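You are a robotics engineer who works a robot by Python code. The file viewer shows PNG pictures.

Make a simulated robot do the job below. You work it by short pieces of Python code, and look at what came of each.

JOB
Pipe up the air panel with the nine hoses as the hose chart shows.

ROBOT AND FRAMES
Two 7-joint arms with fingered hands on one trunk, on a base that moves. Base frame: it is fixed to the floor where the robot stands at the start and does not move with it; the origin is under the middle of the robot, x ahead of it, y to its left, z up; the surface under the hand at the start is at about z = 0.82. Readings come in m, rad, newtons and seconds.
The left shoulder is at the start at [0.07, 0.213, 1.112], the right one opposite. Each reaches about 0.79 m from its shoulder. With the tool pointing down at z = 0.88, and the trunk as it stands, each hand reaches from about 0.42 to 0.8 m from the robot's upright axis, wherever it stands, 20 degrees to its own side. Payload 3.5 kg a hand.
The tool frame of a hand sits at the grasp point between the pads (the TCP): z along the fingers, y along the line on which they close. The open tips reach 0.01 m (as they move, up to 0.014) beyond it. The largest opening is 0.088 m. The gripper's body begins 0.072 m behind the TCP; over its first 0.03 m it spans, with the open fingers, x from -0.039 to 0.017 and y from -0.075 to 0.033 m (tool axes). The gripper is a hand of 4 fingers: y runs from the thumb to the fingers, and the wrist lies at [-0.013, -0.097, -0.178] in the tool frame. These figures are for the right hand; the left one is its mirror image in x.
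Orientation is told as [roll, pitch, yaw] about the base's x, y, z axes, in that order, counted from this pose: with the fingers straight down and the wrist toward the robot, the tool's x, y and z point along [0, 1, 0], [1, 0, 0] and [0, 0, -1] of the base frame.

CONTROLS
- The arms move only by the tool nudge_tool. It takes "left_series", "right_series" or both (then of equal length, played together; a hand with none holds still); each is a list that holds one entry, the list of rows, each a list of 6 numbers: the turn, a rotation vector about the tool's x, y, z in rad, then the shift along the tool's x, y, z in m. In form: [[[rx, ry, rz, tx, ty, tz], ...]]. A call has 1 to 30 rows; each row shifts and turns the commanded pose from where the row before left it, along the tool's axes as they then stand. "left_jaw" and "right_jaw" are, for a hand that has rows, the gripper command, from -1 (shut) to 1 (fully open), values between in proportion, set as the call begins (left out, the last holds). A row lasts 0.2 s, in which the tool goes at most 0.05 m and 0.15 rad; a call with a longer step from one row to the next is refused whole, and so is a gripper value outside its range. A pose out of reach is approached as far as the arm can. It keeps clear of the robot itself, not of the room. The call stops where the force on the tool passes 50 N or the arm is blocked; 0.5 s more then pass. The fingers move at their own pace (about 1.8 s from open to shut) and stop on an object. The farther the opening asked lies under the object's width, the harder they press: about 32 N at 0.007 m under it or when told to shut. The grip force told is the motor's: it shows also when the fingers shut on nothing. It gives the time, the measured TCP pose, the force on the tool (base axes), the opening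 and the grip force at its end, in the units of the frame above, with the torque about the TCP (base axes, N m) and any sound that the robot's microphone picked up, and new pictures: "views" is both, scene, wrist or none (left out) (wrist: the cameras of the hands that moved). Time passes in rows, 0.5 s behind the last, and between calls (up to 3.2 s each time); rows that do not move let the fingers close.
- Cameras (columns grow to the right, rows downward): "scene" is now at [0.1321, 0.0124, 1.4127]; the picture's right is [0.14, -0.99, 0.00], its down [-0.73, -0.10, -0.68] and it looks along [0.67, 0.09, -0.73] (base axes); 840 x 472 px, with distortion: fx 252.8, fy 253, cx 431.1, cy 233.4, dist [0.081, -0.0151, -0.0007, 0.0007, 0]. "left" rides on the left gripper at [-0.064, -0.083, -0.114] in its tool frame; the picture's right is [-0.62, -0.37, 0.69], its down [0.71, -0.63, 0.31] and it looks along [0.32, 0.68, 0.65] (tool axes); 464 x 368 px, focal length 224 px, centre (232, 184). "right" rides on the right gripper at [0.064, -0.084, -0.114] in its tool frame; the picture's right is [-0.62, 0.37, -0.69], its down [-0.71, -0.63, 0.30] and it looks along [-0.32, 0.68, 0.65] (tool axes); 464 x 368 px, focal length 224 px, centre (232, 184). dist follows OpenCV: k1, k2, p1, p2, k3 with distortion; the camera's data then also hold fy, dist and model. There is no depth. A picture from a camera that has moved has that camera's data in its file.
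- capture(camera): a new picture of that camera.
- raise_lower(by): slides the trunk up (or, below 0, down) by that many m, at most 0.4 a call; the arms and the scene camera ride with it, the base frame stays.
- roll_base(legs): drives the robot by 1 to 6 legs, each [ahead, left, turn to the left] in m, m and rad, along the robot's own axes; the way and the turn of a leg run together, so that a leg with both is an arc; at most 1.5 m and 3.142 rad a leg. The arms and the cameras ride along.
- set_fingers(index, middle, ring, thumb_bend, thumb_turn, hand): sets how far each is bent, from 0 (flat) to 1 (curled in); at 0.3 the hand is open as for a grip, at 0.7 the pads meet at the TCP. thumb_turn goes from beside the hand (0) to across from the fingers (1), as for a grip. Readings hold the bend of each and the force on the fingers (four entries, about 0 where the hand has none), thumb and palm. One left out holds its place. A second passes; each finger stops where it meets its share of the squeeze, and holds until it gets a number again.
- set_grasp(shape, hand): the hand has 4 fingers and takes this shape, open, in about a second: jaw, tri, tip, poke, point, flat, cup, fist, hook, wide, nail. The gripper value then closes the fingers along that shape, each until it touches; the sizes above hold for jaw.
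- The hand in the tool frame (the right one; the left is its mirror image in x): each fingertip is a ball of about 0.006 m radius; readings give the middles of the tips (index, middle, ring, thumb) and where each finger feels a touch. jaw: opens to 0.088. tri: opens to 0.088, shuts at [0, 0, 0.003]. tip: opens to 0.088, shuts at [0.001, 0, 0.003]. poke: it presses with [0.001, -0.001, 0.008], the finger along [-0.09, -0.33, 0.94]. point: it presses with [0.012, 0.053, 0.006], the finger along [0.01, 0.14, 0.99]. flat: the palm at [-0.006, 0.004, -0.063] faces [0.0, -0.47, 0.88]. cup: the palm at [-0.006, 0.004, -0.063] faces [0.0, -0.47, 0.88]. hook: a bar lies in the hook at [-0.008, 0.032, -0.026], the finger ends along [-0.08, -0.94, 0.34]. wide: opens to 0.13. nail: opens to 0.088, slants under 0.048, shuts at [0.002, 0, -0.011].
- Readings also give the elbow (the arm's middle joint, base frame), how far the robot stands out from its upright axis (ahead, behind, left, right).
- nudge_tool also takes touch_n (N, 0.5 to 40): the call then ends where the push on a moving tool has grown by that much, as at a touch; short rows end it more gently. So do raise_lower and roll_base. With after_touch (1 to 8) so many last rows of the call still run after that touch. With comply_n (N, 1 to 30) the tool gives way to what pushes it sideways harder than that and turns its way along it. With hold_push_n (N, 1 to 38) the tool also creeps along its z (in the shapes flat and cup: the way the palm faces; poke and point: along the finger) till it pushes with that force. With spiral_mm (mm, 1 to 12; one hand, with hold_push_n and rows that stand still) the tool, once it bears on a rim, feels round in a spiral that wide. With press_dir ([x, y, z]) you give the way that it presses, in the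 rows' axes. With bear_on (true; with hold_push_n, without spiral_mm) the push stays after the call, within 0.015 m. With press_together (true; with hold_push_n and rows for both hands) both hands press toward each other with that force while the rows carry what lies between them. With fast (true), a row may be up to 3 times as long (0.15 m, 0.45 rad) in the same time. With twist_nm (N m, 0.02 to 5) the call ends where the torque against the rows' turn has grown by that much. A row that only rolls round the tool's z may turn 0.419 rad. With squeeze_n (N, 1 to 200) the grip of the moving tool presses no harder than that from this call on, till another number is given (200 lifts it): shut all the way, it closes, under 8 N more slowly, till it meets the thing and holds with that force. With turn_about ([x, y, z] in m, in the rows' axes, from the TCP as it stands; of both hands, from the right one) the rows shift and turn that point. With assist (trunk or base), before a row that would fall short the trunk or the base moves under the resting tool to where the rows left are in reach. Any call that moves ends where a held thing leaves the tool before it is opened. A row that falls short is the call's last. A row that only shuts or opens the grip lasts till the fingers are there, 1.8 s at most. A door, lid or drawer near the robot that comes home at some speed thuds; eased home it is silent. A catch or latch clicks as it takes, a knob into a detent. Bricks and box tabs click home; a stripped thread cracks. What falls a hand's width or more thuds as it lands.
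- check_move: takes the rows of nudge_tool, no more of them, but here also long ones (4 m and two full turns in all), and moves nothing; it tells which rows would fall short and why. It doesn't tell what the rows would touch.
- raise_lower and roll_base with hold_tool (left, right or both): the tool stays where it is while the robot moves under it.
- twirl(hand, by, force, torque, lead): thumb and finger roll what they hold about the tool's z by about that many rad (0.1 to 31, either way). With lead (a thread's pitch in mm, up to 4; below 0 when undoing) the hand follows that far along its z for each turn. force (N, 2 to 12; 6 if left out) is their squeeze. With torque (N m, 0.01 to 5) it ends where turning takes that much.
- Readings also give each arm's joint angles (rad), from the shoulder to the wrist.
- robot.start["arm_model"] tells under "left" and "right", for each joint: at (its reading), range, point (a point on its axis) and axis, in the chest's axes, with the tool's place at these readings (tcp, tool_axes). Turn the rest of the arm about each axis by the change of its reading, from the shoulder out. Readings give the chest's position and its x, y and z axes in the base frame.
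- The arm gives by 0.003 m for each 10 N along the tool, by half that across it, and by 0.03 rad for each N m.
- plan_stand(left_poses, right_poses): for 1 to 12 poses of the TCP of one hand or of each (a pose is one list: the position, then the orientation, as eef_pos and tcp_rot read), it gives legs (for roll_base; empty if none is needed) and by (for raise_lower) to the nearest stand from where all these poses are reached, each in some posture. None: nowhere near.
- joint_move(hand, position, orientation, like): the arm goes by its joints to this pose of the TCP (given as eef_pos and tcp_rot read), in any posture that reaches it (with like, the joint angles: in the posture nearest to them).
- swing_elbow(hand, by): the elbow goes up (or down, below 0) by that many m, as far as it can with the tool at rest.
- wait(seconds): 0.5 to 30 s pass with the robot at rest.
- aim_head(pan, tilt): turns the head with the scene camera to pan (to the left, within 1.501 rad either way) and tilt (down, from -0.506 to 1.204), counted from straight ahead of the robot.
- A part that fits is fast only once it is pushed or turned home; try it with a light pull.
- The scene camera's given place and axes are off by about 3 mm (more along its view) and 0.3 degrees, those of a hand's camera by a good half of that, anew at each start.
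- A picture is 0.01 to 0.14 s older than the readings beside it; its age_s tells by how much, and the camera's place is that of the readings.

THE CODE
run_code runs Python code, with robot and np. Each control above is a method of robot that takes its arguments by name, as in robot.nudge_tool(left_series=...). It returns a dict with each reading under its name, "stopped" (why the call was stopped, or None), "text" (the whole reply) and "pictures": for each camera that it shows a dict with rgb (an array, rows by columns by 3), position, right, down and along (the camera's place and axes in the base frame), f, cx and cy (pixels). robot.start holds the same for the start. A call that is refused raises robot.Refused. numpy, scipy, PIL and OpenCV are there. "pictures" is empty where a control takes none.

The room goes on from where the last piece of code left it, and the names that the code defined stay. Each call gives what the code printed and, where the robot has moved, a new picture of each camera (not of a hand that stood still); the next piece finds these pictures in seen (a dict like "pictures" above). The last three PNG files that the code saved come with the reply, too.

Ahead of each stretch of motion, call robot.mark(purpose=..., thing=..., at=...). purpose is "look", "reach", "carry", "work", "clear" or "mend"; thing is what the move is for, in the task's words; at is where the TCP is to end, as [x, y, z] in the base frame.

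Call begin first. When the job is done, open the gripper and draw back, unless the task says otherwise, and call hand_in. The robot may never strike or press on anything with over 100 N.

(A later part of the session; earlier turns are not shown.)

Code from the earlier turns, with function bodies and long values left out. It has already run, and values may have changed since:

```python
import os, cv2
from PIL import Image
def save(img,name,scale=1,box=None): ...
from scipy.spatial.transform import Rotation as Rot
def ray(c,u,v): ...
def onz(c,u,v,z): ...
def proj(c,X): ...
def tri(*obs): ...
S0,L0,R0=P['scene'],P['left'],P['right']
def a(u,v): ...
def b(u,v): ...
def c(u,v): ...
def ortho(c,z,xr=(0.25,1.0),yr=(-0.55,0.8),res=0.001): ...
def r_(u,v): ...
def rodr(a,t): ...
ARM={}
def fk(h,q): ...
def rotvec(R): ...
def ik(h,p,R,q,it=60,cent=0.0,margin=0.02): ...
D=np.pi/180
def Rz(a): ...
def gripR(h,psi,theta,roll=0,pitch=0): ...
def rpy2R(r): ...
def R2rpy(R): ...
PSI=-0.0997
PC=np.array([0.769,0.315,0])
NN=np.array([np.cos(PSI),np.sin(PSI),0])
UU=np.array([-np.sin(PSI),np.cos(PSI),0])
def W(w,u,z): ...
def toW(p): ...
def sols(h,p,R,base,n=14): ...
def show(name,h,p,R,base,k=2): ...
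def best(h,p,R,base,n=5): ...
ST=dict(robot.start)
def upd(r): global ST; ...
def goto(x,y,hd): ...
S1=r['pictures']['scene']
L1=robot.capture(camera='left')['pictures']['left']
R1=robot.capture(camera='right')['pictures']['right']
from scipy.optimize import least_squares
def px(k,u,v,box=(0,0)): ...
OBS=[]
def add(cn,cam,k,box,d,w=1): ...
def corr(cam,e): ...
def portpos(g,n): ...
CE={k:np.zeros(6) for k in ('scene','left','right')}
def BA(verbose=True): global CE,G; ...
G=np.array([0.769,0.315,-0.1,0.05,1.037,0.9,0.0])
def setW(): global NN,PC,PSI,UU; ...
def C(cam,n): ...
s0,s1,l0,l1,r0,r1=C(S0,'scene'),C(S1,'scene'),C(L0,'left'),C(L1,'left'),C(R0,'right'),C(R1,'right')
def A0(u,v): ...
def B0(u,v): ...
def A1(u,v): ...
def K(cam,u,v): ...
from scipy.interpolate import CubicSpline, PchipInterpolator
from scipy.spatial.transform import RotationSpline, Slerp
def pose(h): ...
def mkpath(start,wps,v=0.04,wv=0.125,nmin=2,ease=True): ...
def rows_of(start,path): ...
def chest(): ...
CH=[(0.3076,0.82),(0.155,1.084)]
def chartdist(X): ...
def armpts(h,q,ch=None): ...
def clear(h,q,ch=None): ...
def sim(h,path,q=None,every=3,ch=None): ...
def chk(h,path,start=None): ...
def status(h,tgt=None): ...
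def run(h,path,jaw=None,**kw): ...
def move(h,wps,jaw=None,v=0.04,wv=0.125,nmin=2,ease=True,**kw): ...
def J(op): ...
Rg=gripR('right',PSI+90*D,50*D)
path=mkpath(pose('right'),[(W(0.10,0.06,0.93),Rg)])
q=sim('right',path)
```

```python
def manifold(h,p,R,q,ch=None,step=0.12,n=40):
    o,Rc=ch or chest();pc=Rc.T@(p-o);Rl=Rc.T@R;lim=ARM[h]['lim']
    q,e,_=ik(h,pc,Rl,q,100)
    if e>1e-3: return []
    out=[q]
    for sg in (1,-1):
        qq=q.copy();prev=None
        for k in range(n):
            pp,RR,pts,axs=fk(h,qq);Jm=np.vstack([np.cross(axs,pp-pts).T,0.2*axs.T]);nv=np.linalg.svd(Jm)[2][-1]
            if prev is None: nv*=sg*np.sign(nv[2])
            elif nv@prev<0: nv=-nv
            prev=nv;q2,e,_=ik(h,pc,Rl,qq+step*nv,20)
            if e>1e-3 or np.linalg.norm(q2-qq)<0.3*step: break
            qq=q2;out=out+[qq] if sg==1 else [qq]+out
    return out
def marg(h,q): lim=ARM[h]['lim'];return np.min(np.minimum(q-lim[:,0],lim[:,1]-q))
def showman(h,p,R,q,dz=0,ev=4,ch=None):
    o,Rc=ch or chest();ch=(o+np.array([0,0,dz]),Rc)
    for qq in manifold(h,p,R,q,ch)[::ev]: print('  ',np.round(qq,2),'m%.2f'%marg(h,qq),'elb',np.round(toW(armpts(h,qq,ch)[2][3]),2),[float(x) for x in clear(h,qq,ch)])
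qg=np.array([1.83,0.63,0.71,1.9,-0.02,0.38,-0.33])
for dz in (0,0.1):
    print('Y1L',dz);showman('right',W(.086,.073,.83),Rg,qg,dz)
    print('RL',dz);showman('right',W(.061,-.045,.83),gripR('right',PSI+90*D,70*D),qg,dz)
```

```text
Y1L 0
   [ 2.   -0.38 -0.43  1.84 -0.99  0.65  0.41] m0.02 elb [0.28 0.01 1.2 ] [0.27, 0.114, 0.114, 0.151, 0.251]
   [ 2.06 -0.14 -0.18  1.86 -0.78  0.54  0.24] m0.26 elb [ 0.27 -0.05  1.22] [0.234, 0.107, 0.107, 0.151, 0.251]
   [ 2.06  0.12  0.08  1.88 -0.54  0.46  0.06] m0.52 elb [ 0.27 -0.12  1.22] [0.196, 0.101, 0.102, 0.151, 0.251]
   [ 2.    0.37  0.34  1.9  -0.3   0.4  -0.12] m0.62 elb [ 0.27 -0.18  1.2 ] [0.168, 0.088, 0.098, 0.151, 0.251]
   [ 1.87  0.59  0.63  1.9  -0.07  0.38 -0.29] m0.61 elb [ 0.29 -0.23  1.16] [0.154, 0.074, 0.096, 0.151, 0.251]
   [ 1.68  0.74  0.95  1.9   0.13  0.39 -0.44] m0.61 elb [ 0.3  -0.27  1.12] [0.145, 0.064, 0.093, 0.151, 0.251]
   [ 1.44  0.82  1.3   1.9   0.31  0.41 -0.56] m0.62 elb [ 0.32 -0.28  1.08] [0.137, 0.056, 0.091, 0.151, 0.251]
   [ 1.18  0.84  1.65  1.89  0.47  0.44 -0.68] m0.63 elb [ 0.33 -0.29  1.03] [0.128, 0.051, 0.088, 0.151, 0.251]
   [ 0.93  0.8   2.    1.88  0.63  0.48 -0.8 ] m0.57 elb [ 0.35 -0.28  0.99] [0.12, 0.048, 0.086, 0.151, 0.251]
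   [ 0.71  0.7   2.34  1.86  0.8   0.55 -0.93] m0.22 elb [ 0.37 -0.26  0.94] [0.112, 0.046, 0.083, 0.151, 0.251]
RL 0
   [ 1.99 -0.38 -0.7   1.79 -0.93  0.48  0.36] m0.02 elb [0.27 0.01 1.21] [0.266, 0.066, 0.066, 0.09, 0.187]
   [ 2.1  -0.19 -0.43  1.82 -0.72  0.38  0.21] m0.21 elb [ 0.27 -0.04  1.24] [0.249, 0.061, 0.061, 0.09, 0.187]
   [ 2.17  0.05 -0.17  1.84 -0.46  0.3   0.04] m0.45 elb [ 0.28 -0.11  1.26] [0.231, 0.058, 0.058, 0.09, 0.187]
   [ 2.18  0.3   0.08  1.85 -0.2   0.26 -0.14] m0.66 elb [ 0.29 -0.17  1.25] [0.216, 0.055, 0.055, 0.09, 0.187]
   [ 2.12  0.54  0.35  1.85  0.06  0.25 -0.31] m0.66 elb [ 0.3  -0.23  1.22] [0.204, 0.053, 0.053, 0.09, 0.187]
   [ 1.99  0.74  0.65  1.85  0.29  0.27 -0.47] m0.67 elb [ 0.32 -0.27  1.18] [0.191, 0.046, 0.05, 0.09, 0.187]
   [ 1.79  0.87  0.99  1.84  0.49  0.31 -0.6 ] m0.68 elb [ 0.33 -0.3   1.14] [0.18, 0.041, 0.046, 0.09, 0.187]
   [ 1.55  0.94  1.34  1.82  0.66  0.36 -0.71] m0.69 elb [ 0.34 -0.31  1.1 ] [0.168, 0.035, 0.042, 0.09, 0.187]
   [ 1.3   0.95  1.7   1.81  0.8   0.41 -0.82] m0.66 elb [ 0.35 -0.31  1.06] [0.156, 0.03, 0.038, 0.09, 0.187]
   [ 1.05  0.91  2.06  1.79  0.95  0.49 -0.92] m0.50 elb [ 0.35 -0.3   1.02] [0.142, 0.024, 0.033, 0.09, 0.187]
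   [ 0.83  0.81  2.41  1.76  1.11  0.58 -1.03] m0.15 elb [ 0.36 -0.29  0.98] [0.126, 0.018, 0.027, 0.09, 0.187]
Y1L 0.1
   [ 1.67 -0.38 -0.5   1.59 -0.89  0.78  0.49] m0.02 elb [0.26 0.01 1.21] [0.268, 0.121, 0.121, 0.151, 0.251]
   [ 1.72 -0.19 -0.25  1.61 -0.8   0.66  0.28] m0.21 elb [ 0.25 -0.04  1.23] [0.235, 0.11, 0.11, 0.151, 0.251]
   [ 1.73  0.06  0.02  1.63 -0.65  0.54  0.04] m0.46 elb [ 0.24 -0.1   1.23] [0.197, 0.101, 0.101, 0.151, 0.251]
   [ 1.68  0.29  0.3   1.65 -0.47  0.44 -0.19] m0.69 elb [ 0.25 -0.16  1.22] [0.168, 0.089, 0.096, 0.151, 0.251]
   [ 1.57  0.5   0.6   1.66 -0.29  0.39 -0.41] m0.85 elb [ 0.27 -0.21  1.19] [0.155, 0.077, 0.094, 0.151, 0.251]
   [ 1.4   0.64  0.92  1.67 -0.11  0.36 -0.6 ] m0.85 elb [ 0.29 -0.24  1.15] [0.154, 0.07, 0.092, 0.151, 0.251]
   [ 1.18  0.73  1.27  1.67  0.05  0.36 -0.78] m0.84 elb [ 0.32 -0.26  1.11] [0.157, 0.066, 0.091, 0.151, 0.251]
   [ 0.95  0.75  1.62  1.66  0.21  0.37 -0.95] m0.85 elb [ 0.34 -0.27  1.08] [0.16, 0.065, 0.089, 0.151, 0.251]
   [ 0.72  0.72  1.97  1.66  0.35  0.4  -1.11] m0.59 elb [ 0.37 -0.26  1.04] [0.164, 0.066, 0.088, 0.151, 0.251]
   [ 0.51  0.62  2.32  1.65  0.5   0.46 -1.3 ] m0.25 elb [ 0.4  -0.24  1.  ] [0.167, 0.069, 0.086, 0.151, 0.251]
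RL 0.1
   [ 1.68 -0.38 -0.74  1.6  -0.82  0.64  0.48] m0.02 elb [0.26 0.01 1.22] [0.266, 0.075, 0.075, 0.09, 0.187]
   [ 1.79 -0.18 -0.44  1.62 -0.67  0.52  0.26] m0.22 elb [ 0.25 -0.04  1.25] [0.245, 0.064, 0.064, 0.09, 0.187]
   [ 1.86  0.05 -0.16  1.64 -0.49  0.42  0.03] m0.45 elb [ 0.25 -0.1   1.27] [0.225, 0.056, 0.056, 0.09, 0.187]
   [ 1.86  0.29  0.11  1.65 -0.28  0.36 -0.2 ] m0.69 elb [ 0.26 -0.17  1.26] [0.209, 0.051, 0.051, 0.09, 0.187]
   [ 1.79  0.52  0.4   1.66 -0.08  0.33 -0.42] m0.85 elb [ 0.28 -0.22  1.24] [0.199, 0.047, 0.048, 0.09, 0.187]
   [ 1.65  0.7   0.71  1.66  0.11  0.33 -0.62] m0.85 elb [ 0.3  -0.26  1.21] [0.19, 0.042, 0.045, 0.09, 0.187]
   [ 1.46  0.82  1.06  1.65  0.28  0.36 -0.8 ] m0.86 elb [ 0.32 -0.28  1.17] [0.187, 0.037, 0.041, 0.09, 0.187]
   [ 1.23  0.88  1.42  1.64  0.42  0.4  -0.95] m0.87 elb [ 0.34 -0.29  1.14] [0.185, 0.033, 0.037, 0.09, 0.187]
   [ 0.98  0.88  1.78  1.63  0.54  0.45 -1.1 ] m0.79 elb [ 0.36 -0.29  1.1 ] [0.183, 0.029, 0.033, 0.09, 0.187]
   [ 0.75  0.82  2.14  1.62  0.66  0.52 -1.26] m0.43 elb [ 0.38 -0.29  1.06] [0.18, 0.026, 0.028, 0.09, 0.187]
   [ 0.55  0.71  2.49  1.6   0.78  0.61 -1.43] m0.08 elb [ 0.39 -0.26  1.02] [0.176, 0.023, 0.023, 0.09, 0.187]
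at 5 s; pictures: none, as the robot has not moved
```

```python
def pick_q(h,p,R,q,j,val):
    M=manifold(h,p,R,q,step=0.05,n=100);return min(M,key=lambda z:abs(z[j]-val))
def jsim(h,q1,n=8):
    q0=np.array(ST[h+'_joint angles'])
    for t in np.linspace(0,1,n+1)[1:]:
        q=q0+(q1-q0)*t;p,R,pts,cam=armpts(h,q);print(toW(p),'cam',np.round(toW(cam),2),'elb',np.round(toW(pts[3]),2),[float(x) for x in clear(h,q)])
def jmove(h,p,R,q):
    r=upd(robot.joint_move(hand=h,position=[float(x) for x in p],orientation=[float(x) for x in R2rpy(R)],like=[float(x) for x in q]));status(h,(p,R));return r
ph=W(0.095,0.062,0.915);qh=pick_q('right',ph,Rg,qg,1,0.05);print(qh);jsim('right',qh)
robot.mark(purpose='reach',thing='yellow hose for port 1',at=[float(x) for x in W(.086,.073,.83)])
r=upd(robot.set_grasp(shape='tip',hand='right'));print(r['right_fingertips'],r['right_bend'],r['right_width'])
```

```text
[ 2.3579  0.0434 -0.038   2.0354 -0.6121  0.3625  0.1826]
[0.0621 0.0473 1.2401] cam [0.15 0.12 1.35] elb [ 0.43 -0.06  1.38] [0.363, 0.413, 0.409, 0.304, 0.407]
[0.029  0.0388 1.1856] cam [0.13 0.1  1.29] elb [ 0.41 -0.06  1.38] [0.363, 0.371, 0.358, 0.286, 0.364]
[0.0104 0.0371 1.1264] cam [0.11 0.09 1.23] elb [ 0.39 -0.07  1.37] [0.363, 0.321, 0.306, 0.272, 0.327]
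[0.0074 0.0407 1.0667] cam [0.11 0.08 1.17] elb [ 0.37 -0.07  1.36] [0.352, 0.268, 0.256, 0.246, 0.298]
[0.0189 0.0475 1.0117] cam [0.12 0.07 1.13] elb [ 0.35 -0.08  1.34] [0.337, 0.217, 0.21, 0.21, 0.276]
[0.041  0.0553 0.9665] cam [0.14 0.06 1.09] elb [ 0.34 -0.09  1.33] [0.32, 0.171, 0.168, 0.173, 0.261]
[0.0684 0.0612 0.9341] cam [0.16 0.05 1.06] elb [ 0.32 -0.09  1.32] [0.303, 0.133, 0.133, 0.151, 0.249]
[0.095 0.062 0.915] cam [0.18 0.04 1.04] elb [ 0.31 -0.1   1.3 ] [0.283, 0.11, 0.11, 0.136, 0.235]
[[0.0001, 0.0479, 0.0019], [-0.0082, -0.0029, -0.0376], [-0.0208, -0.0064, -0.0436], [0.0, -0.0504, 0.0005]] [0.31, 0.91, 0.93, 0.33, 0.97] 0.0858
at 6 s; pictures: scene
```

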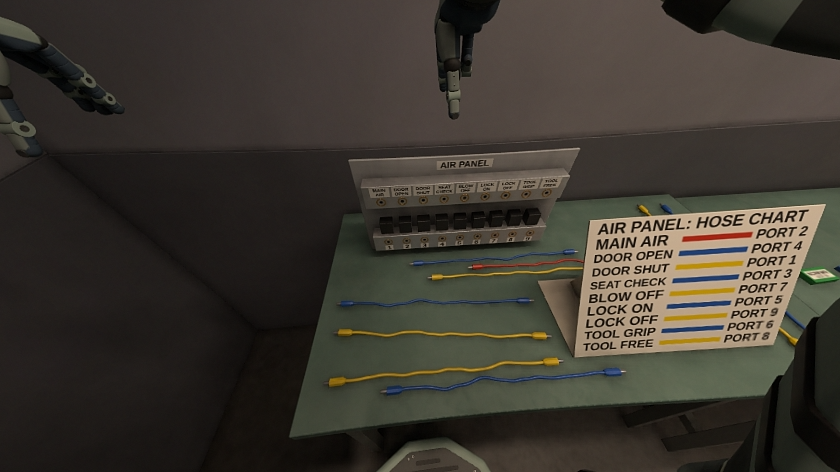

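```python
r=move('right',[(W(0.105,0.06,0.96),Rg)],jaw=J(0.036),views='both');print(r['text'])
R2=r['pictures']['right'];S2=r['pictures']['scene']
save(R2['rgb'],'a.png',3);save(S2['rgb'],'b.png',3,(280,40,700,360))
```

```text
right W[0.106  0.0592 0.961 ] F[0.1, 0.7, -0.5] w0.0343 grip0.0 stop=None err [ 1.  -0.8  1. ] 0.003 
   q [ 2.26  0.75  0.73  2.13  0.27  0.26 -0.08] elb [ 0.34 -0.27  1.24] chart [0.247, 0.13, 0.129, 0.139, 0.234] chestz 1.1124
time: 8.8
left_eef_pos: [0.6599, 0.798, 1.2824]
left_tcp_rot: [0.0, 0.003, -0.092]
left_contact_force: [0.2, 0.0, 0.4]
left_wrist_torque: [0.0, -0.03, -0.02]
left_width: 0.0879
left_grip_force: 0.0
left_shape: jaw
left_bend: [0.3, 0.3, 0.3, 0.3, 0.97]
left_finger forces: [0.0, 0.0, 0.0, 0.0, 0.0, 0.0]
left_fingertips: [[-0.0046, 0.0492, 0.002], [0.0094, 0.049, 0.0027], [0.0235, 0.0493, -0.0003], [-0.0002, -0.0502, 0.0009]]
left_joint angles: [2.965, -0.079, -0.918, 1.335, -1.21, -0.853, 0.41]
left_elbow: [0.3435, 0.7046, 1.4008]
right_eef_pos: [0.6775, 0.3864, 0.961]
right_tcp_rot: [0.699, 0.001, -0.11]
right_contact_force: [0.1, 0.7, -0.5]
right_wrist_torque: [-0.04, -0.01, 0.0]
right_width: 0.0343
right_grip_force: 0.0
right_shape: tip
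right_bend: [0.54, 0.93, 0.95, 0.54, 1.0]
right_finger forces: [0.0, 0.0, 0.0, 0.0, 0.1, 0.0]
right_fingertips: [[-0.0001, 0.0235, 0.0036], [-0.008, -0.0029, -0.04], [-0.0209, -0.0072, -0.047], [-0.0006, -0.0252, 0.0025]]
right_joint angles: [2.262, 0.747, 0.728, 2.129, 0.267, 0.255, -0.079]
right_elbow: [0.4051, 0.0839, 1.2401]
right joints allow a turn about the tool's z of: [3.84, -3.84]
trunk travel left (down, up): [-0.675, 0.165]
robot x, y, heading: [0.1797, 0.5035, -0.096]
stands out: [0.549, 0.265, 0.424, 0.474]
chest position: [0.1847, 0.504, 1.1124]
chest axes: [[0.9956, -0.0937, -0.0026], [0.0937, 0.9956, 0.0001], [0.0026, -0.0004, 1.0]]
head pan, tilt: [-0.101, 0.798]
at 9 s; pictures: scene, right, a.png, b.png
```

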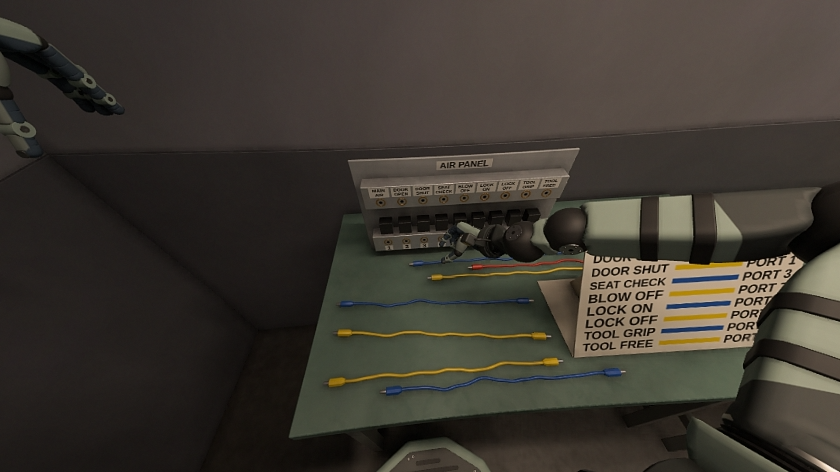

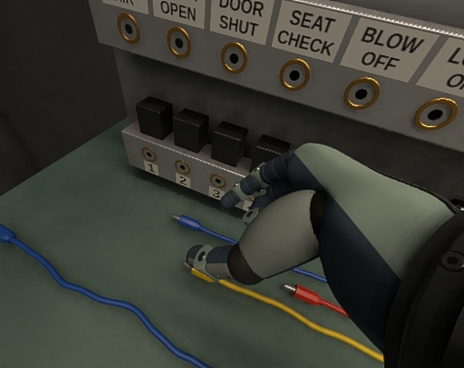

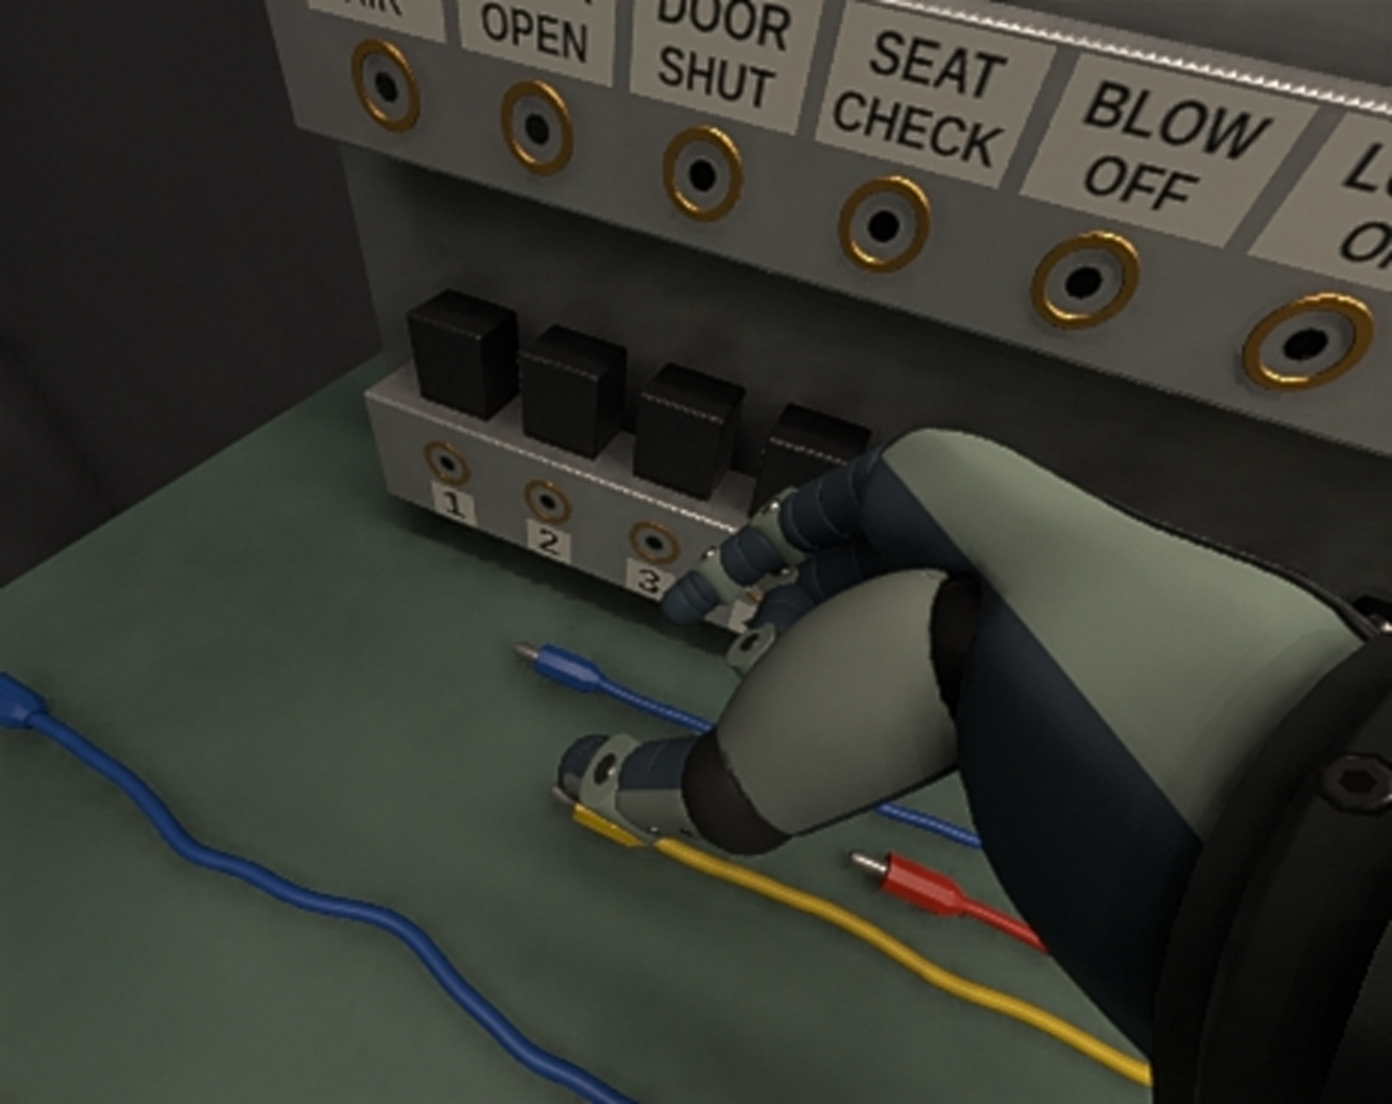

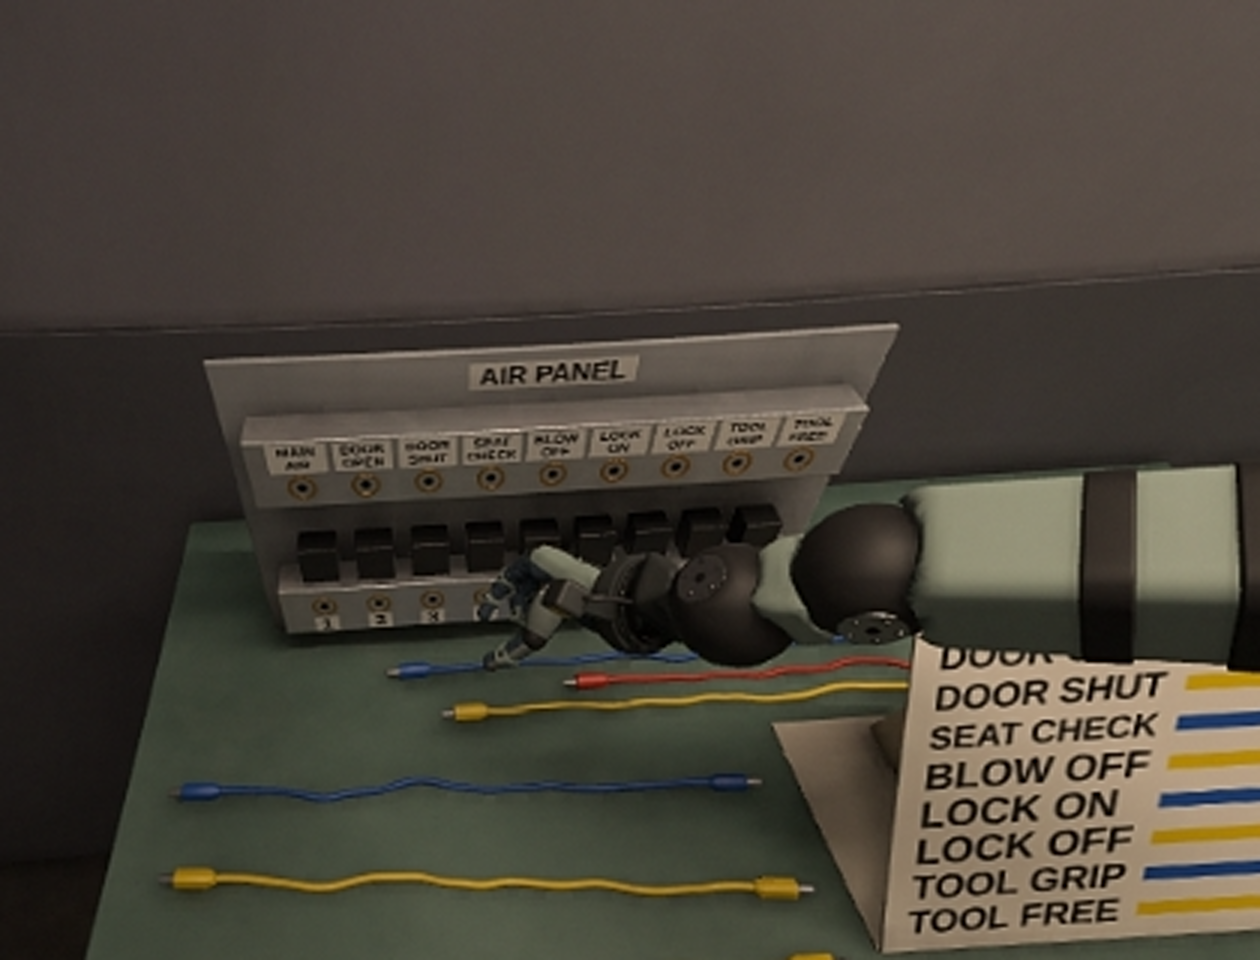

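```python
def patch(cam,X0,e1,e2,half=0.014,res=0.00025):
    t=np.arange(-half,half+1e-9,res);A_,B_=np.meshgrid(t,t)
    Pw=X0+A_.reshape(-1,1)*e1+B_.reshape(-1,1)*e2;uv=proj(cam,Pw).astype(np.float32)
    return cv2.remap(cam['rgb'],uv[:,0].reshape(A_.shape),uv[:,1].reshape(A_.shape),cv2.INTER_CUBIC),A_,B_
ZZ=np.array([0,0,1.])
def findport(cam,n):
    X=portpos(G,n);off=np.zeros(2)
    im,A_,B_=patch(cam,X,-UU,-ZZ);g=im.astype(float).mean(2)
    for it in range(5):
        rr=np.hypot(A_-off[0],B_-off[1]);bg=np.median(g[(rr>0.0048)&(rr<0.0062)]);wt=np.clip(0.8*bg-g,0,None)*(rr<0.0058)
        if wt.sum()<=0: break
        off=np.array([(wt*A_).sum(),(wt*B_).sum()])/wt.sum()
    return proj(cam,X-UU*off[0]-ZZ*off[1])[0],off,im
def addports(cn,cam,names,w=1.5,show_='p.png'):
    cc=C(cam,cn);ims=[]
    for n in names:
        uv,off,im=findport(cc,n);OBS.append((cn,cam,n,uv[0],uv[1],w));print(n,'du,dz mm',np.round(-off*1000,2),end='; ')
        im=im.copy();cv2.drawMarker(im,(int(round((off[0]+.014)/.00025)),int(round((off[1]+.014)/.00025))),(0,255,0),0,8,1);ims.append(im)
    print()
    if show_: save(np.hstack(ims),show_,1.5)
addports('right',R2,['T1','T2','T3','T4','T5','T6','P1','P2','P3']);BA();setW()
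r2=C(R2,'right')
for n,o in dict(RtipEnd=[K(r2,851,858),K(r1,354,816)],Rfront=[K(r2,886,869),K(r1,367,824)],Rrear=[K(r2,966,904),K(r1,397,847)],B1tip=[K(r2,514,648),K(r1,197,640)],B1front=[K(r2,539,657),K(r1,213,651)],B1rear=[K(r2,603,685),K(r1,250,679)]).items():
    X,e=tri(*o);print(n,toW(X),e)
def topview(cam,w0,u0,z=0.828,half=0.04,res=0.0002):
    im,A_,B_=patch(cam,W(w0,u0,z),-UU,-NN,half,res);im=im.copy();n=im.shape[0]
    for k in np.arange(-int(half*100),int(half*100)+1):
        c_=int(round((k*0.01+half)/res));cv2.line(im,(c_,0),(c_,8),(255,255,255),1);cv2.line(im,(0,c_),(8,c_),(255,255,255),1)
    cv2.drawMarker(im,(n//2,n//2),(255,255,255),0,12,1);return im
r1=C(R1,'right');s1=C(S1,'scene')
save(np.vstack([np.hstack([topview(c_,w_,u_) for c_ in (r2,r1,s1)]) for w_,u_ in [(.086,.073),(.061,-.045),(.033,.122)]]),'a.png')
```

```text
T1 du,dz mm [-0.33  0.71]; T2 du,dz mm [-0.44  0.89]; T3 du,dz mm [-0.64  1.03]; T4 du,dz mm [-0.96  1.21]; T5 du,dz mm [-1.35  1.36]; T6 du,dz mm [-1.81  1.56]; P1 du,dz mm [-0.3   0.32]; P2 du,dz mm [-0.5   0.42]; P3 du,dz mm [-0.82  0.43]; 
G [ 0.7759  0.3152 -0.1071  0.05    1.0283  0.8885  0.0004] sd [0.0012 0.0009 0.0014 0.0001 0.0009 0.001  0.0003]
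{'scene': array([-0.0008,  0.0025,  0.002 , -0.0067, -0.0029,  0.0004]), 'left': array([ 0.0008,  0.0012, -0.0021,  0.0013, -0.0008,  0.0014]), 'right': array([ 0.0019,  0.0003,  0.0033, -0.0042,  0.0004, -0.0032])}
rms px 0.18963080660474005
[0.0002 0.0001 0.0003 0.0005 0.0008 0.0008]
RtipEnd [ 0.0604 -0.0196  0.8251] [0.0011, 0.0011]
Rfront [ 0.059  -0.0324  0.8252] [0.0001, 0.0001]
Rrear [ 0.059  -0.0633  0.8256] [0.0004, 0.0004]
B1tip [0.0345 0.148  0.8261] [0.0006, 0.0006]
B1front [0.0335 0.1356 0.8258] [0.0006, 0.0006]
B1rear [0.0311 0.1042 0.8211] [0.0005, 0.0005]
at 9 s; pictures: p.png, a.png
```

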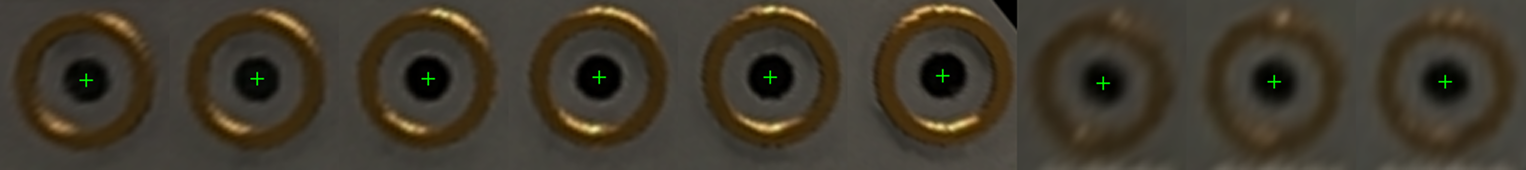

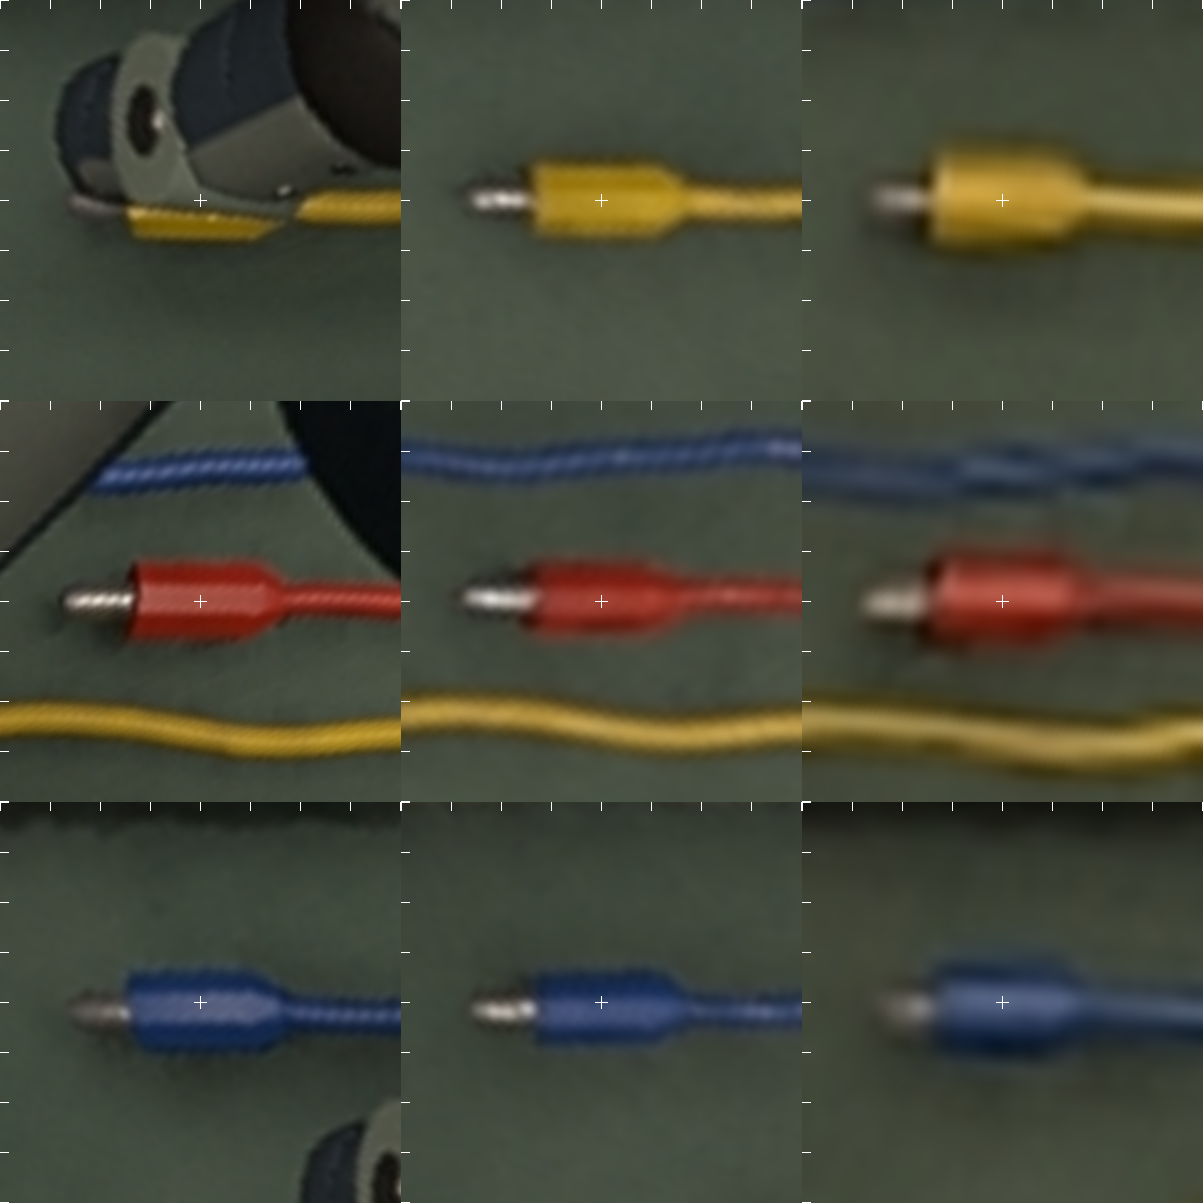

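```python
showman('right',*pose('right'),np.array(ST['right_joint angles']),ev=2)
r=upd(robot.swing_elbow(hand='right',by=0.085));status('right')
Rg=gripR('right',PSI+90*D,50*D)
def tcp_for(pc,R): return np.array(pc)-R@np.array([0,0,0.003])
pg=tcp_for(W(0.0865,0.0725,0.8275),Rg)
path=mkpath(pose('right'),[(pg+0.02*ZZ,Rg)]);sim('right',path,every=1)
```

```text
[ 2.42 -0.38 -0.44  2.08 -1.08  0.4   0.4 ] m0.02 elb [0.34 0.01 1.31] [0.342, 0.135, 0.133, 0.14, 0.235]
   [ 2.46 -0.29 -0.34  2.09 -0.97  0.37  0.36] m0.11 elb [ 0.34 -0.01  1.32] [0.339, 0.135, 0.133, 0.141, 0.235]
   [ 2.5  -0.16 -0.22  2.1  -0.82  0.33  0.31] m0.24 elb [ 0.34 -0.04  1.33] [0.334, 0.134, 0.132, 0.141, 0.235]
   [ 2.52 -0.03 -0.11  2.11 -0.67  0.3   0.26] m0.37 elb [ 0.34 -0.08  1.34] [0.327, 0.134, 0.132, 0.141, 0.235]
   [ 2.52  0.1   0.01  2.12 -0.52  0.28  0.21] m0.40 elb [ 0.34 -0.12  1.33] [0.319, 0.133, 0.132, 0.141, 0.235]
   [ 2.51  0.24  0.12  2.12 -0.37  0.26  0.15] m0.39 elb [ 0.34 -0.15  1.33] [0.309, 0.133, 0.131, 0.141, 0.235]
   [ 2.49  0.37  0.24  2.12 -0.22  0.25  0.1 ] m0.39 elb [ 0.35 -0.19  1.32] [0.298, 0.132, 0.131, 0.141, 0.235]
   [ 2.44  0.49  0.37  2.13 -0.07  0.24  0.05] m0.39 elb [ 0.34 -0.22  1.3 ] [0.286, 0.132, 0.131, 0.141, 0.235]
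   [ 2.38  0.6   0.51  2.13  0.07  0.24 -0.01] m0.39 elb [ 0.34 -0.24  1.28] [0.271, 0.131, 0.13, 0.141, 0.235]
   [ 2.3   0.7   0.65  2.12  0.2   0.25 -0.05] m0.39 elb [ 0.34 -0.26  1.25] [0.254, 0.13, 0.129, 0.141, 0.235]
   [ 2.21  0.78  0.81  2.12  0.33  0.26 -0.1 ] m0.39 elb [ 0.34 -0.28  1.23] [0.237, 0.129, 0.129, 0.141, 0.235]
   [ 2.1   0.84  0.97  2.12  0.44  0.27 -0.14] m0.39 elb [ 0.34 -0.29  1.21] [0.222, 0.127, 0.128, 0.141, 0.235]
   [ 1.97  0.89  1.14  2.11  0.54  0.28 -0.18] m0.40 elb [ 0.34 -0.3   1.18] [0.209, 0.124, 0.127, 0.141, 0.235]
   [ 1.85  0.92  1.31  2.11  0.64  0.3  -0.21] m0.40 elb [ 0.34 -0.3   1.16] [0.197, 0.121, 0.125, 0.141, 0.235]
   [ 1.71  0.93  1.49  2.1   0.73  0.31 -0.24] m0.41 elb [ 0.34 -0.31  1.14] [0.185, 0.118, 0.124, 0.141, 0.235]
   [ 1.58  0.93  1.66  2.1   0.82  0.33 -0.27] m0.41 elb [ 0.34 -0.31  1.12] [0.173, 0.115, 0.123, 0.141, 0.235]
   [ 1.45  0.92  1.84  2.09  0.91  0.35 -0.3 ] m0.42 elb [ 0.33 -0.3   1.1 ] [0.161, 0.112, 0.121, 0.141, 0.235]
   [ 1.32  0.89  2.01  2.09  1.    0.38 -0.33] m0.43 elb [ 0.33 -0.3   1.07] [0.148, 0.107, 0.119, 0.141, 0.235]
   [ 1.2   0.85  2.18  2.08  1.1   0.41 -0.36] m0.37 elb [ 0.33 -0.29  1.05] [0.135, 0.103, 0.117, 0.141, 0.235]
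   [ 1.09  0.79  2.35  2.07  1.21  0.44 -0.4 ] m0.22 elb [ 0.33 -0.28  1.03] [0.122, 0.098, 0.114, 0.141, 0.235]
   [ 1.    0.71  2.51  2.05  1.33  0.48 -0.43] m0.06 elb [ 0.33 -0.26  1.  ] [0.108, 0.092, 0.111, 0.141, 0.235]
right W[0.1043 0.0618 0.9617] F[0.3, -0.6, -0.1] w0.0343 grip0.0 stop=None 
   q [ 2.51  0.3   0.18  2.13 -0.3   0.26  0.13] elb [ 0.35 -0.17  1.32] chart [0.306, 0.134, 0.133, 0.142, 0.236] chestz 1.1119
0 [ 2.44  0.29  0.18  2.1  -0.31  0.28  0.11] e0.000 m0.42 elb [ 0.33 -0.16  1.31] chart [0.29, 0.125, 0.125, 0.14, 0.237]
1 [ 2.34  0.29  0.19  2.06 -0.34  0.33  0.06] e0.000 m0.46 elb [ 0.31 -0.16  1.29] chart [0.261, 0.113, 0.113, 0.139, 0.238]
2 [ 2.23  0.28  0.2   2.   -0.37  0.37  0.02] e0.000 m0.51 elb [ 0.29 -0.16  1.26] chart [0.231, 0.104, 0.104, 0.141, 0.241]
3 [ 2.14  0.27  0.2   1.95 -0.4   0.39 -0.  ] e0.000 m0.56 elb [ 0.28 -0.16  1.24] chart [0.208, 0.099, 0.1, 0.144, 0.245]
4 [ 2.11  0.27  0.2   1.93 -0.41  0.4  -0.01] e0.000 m0.58 elb [ 0.28 -0.16  1.23] chart [0.198, 0.097, 0.099, 0.146, 0.247]
at 10 s; pictures: scene
```

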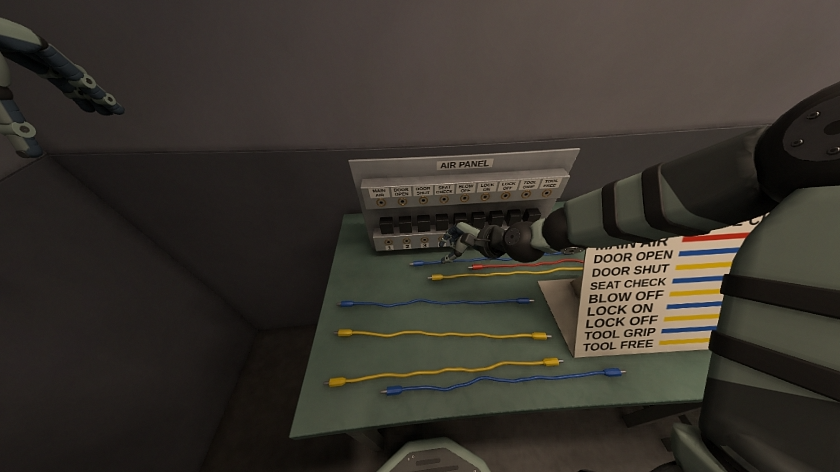

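```python
r=run('right',path,views='wrist')
R3=r['pictures']['right'];r3=C(R3,'right')
def tips(h): p,R=pose(h);return np.array(ST[h+'_fingertips'])@R.T+p
print(toW(tips('right')))
def overlay(cam,pts,name,k=3,box=None,col=(0,255,0)):
    img=cam['rgb'];box=box or (0,0,img.shape[1],img.shape[0])
    im=cv2.resize(img[box[1]:box[3],box[0]:box[2]],None,fx=k,fy=k,interpolation=cv2.INTER_CUBIC)
    for u,v in proj(cam,np.array(pts)): cv2.drawMarker(im,(int(round((u-box[0]+.5)*k-.5)),int(round((v-box[1]+.5)*k-.5))),col,0,10,1)
    if name: Image.fromarray(im).save(name)
    return im
overlay(r3,list(tips('right'))+[W(.0865,.0725+d_,.827) for d_ in (0,.014,.028)],'a.png',3)
save(topview(r3,.0865,.0725,.827),'b.png',1.5)
```

```text
right W[0.0874 0.0699 0.8479] F[0.3, -0.5, -0.5] w0.0343 grip0.0 stop=None err [ 0.9 -0.7 -1.9] 0.002 
   q [ 2.11  0.27  0.2   1.94 -0.41  0.42 -0.03] elb [ 0.28 -0.16  1.24] chart [0.197, 0.095, 0.096, 0.143, 0.243] chestz 1.1119
[[0.0639 0.0721 0.8451]
 [0.0903 0.038  0.8734]
 [0.0946 0.0237 0.8705]
 [0.1126 0.0711 0.8456]]
at 11 s; pictures: scene, right, a.png, b.png
```

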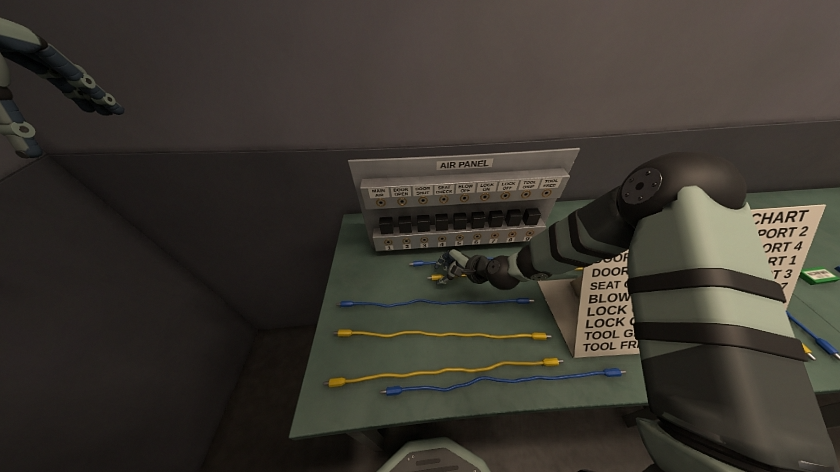

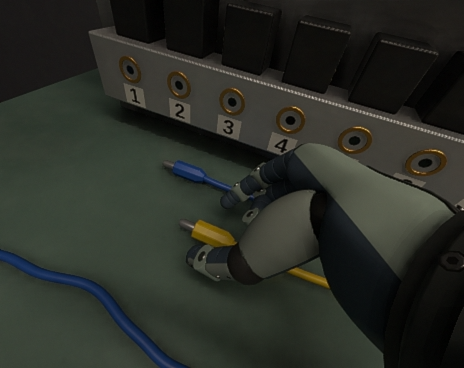

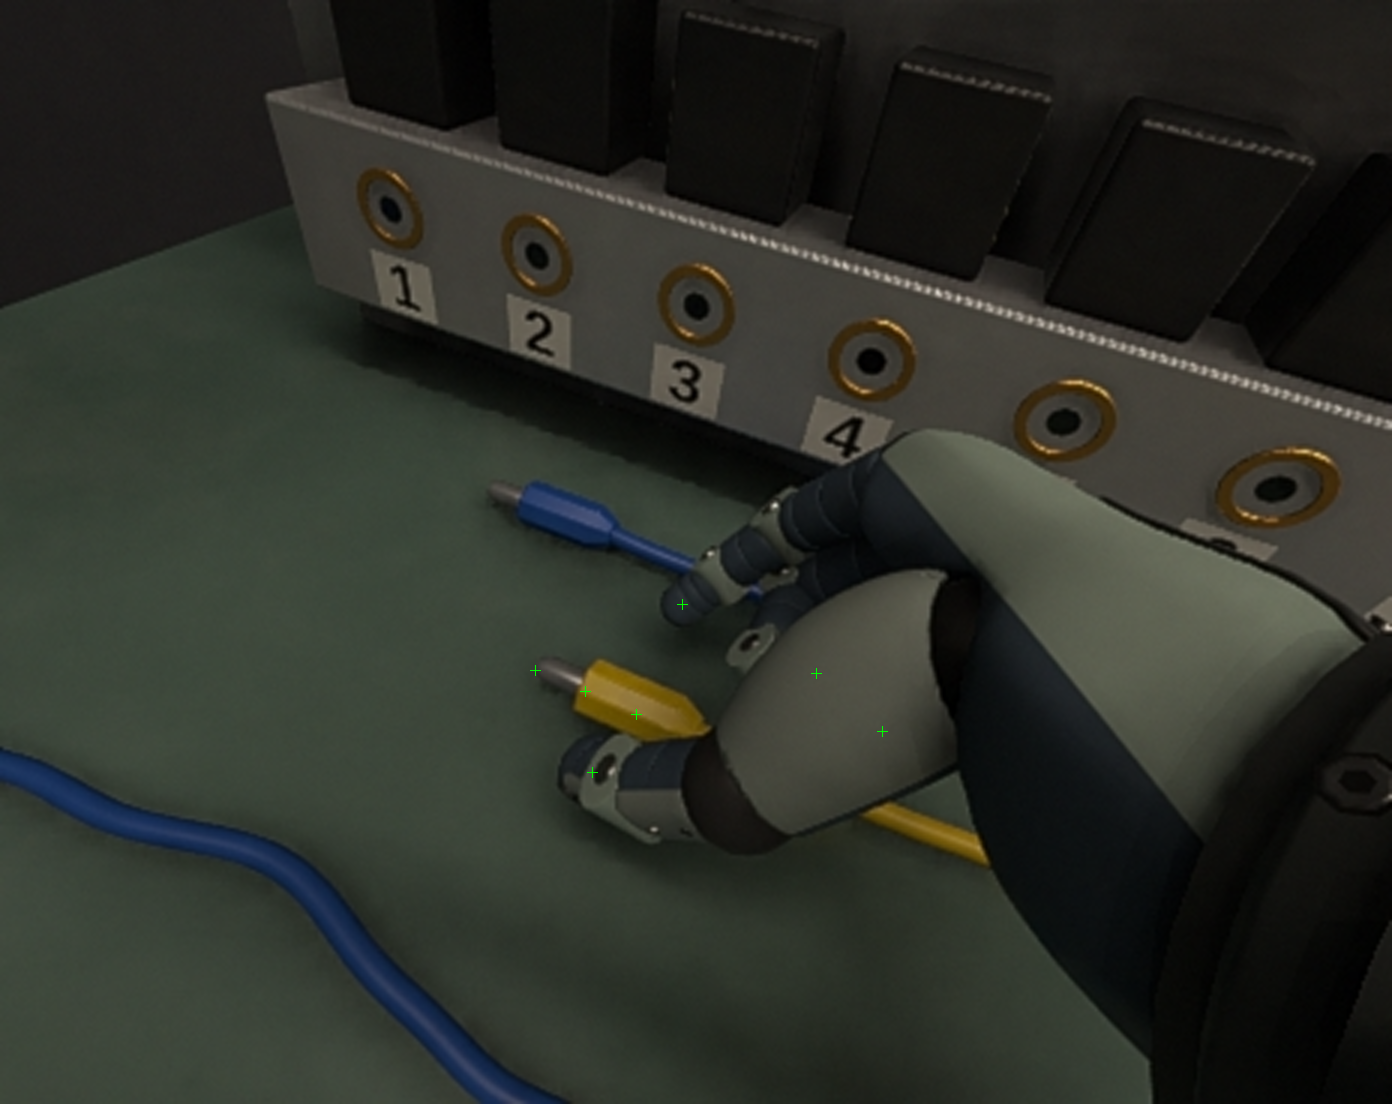

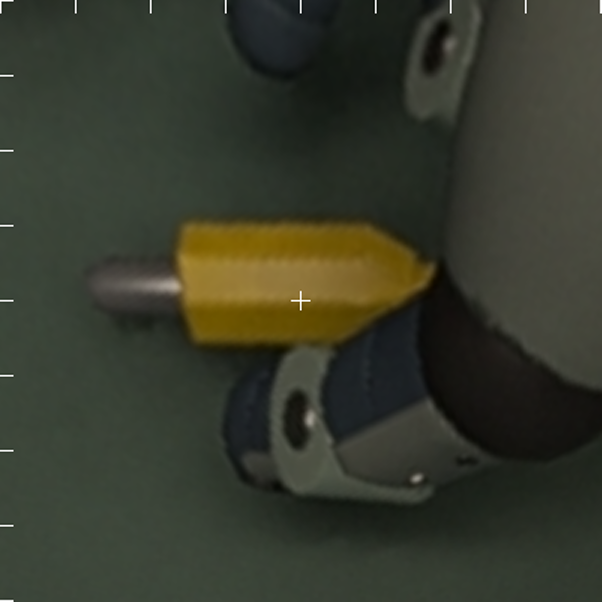

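```python
addports('right',R3,['P1','P2','P3','P4','P5','P6']);BA();setW()
r1,r2,r3=C(R1,'right'),C(R2,'right'),C(R3,'right')
for n,o in dict(B1tip=[K(r2,514,648),K(r1,197,640),K(r3,488,487)],B1rear=[K(r2,603,685),K(r1,250,679),K(r3,614,537)],Ytip=[K(r3,535,664),K(r1,191,742),K(r2,553,790)]).items():
    X,e=tri(*o);print(n,toW(X),e)
save(np.vstack([np.hstack([topview(c_,w_,u_,.827) for c_ in (r3,r2,r1)]) for w_,u_ in [(.085,.0735),(.033,.122)]]),'a.png')
```

```text
P1 du,dz mm [-0.41  0.16]; P2 du,dz mm [-0.13  0.23]; P3 du,dz mm [0.23 0.21]; P4 du,dz mm [0.63 0.35]; P5 du,dz mm [1.11 0.38]; P6 du,dz mm [1.63 0.51]; 
G [ 0.7763  0.3154 -0.1068  0.05    1.0286  0.8886 -0.    ] sd [0.0012 0.0009 0.0013 0.0001 0.0009 0.0009 0.0003]
{'scene': array([-0.001 ,  0.0025,  0.002 , -0.0059, -0.0028,  0.0002]), 'left': array([ 0.0008,  0.0012, -0.002 ,  0.0017, -0.0016,  0.0011]), 'right': array([ 0.0017,  0.0003,  0.0029, -0.0033,  0.0017, -0.0028])}
rms px 0.18832762787186094
[0.0002 0.0004 0.0007 0.0005 0.0008 0.0008]
B1tip [0.0359 0.1474 0.8287] [0.0006, 0.0007, 0.0006]
B1rear [0.0331 0.1041 0.8252] [0.001, 0.0008, 0.0011]
Ytip [0.0865 0.0992 0.829 ] [0.0014, 0.0009, 0.0015]
at 11 s; pictures: p.png, a.png
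```

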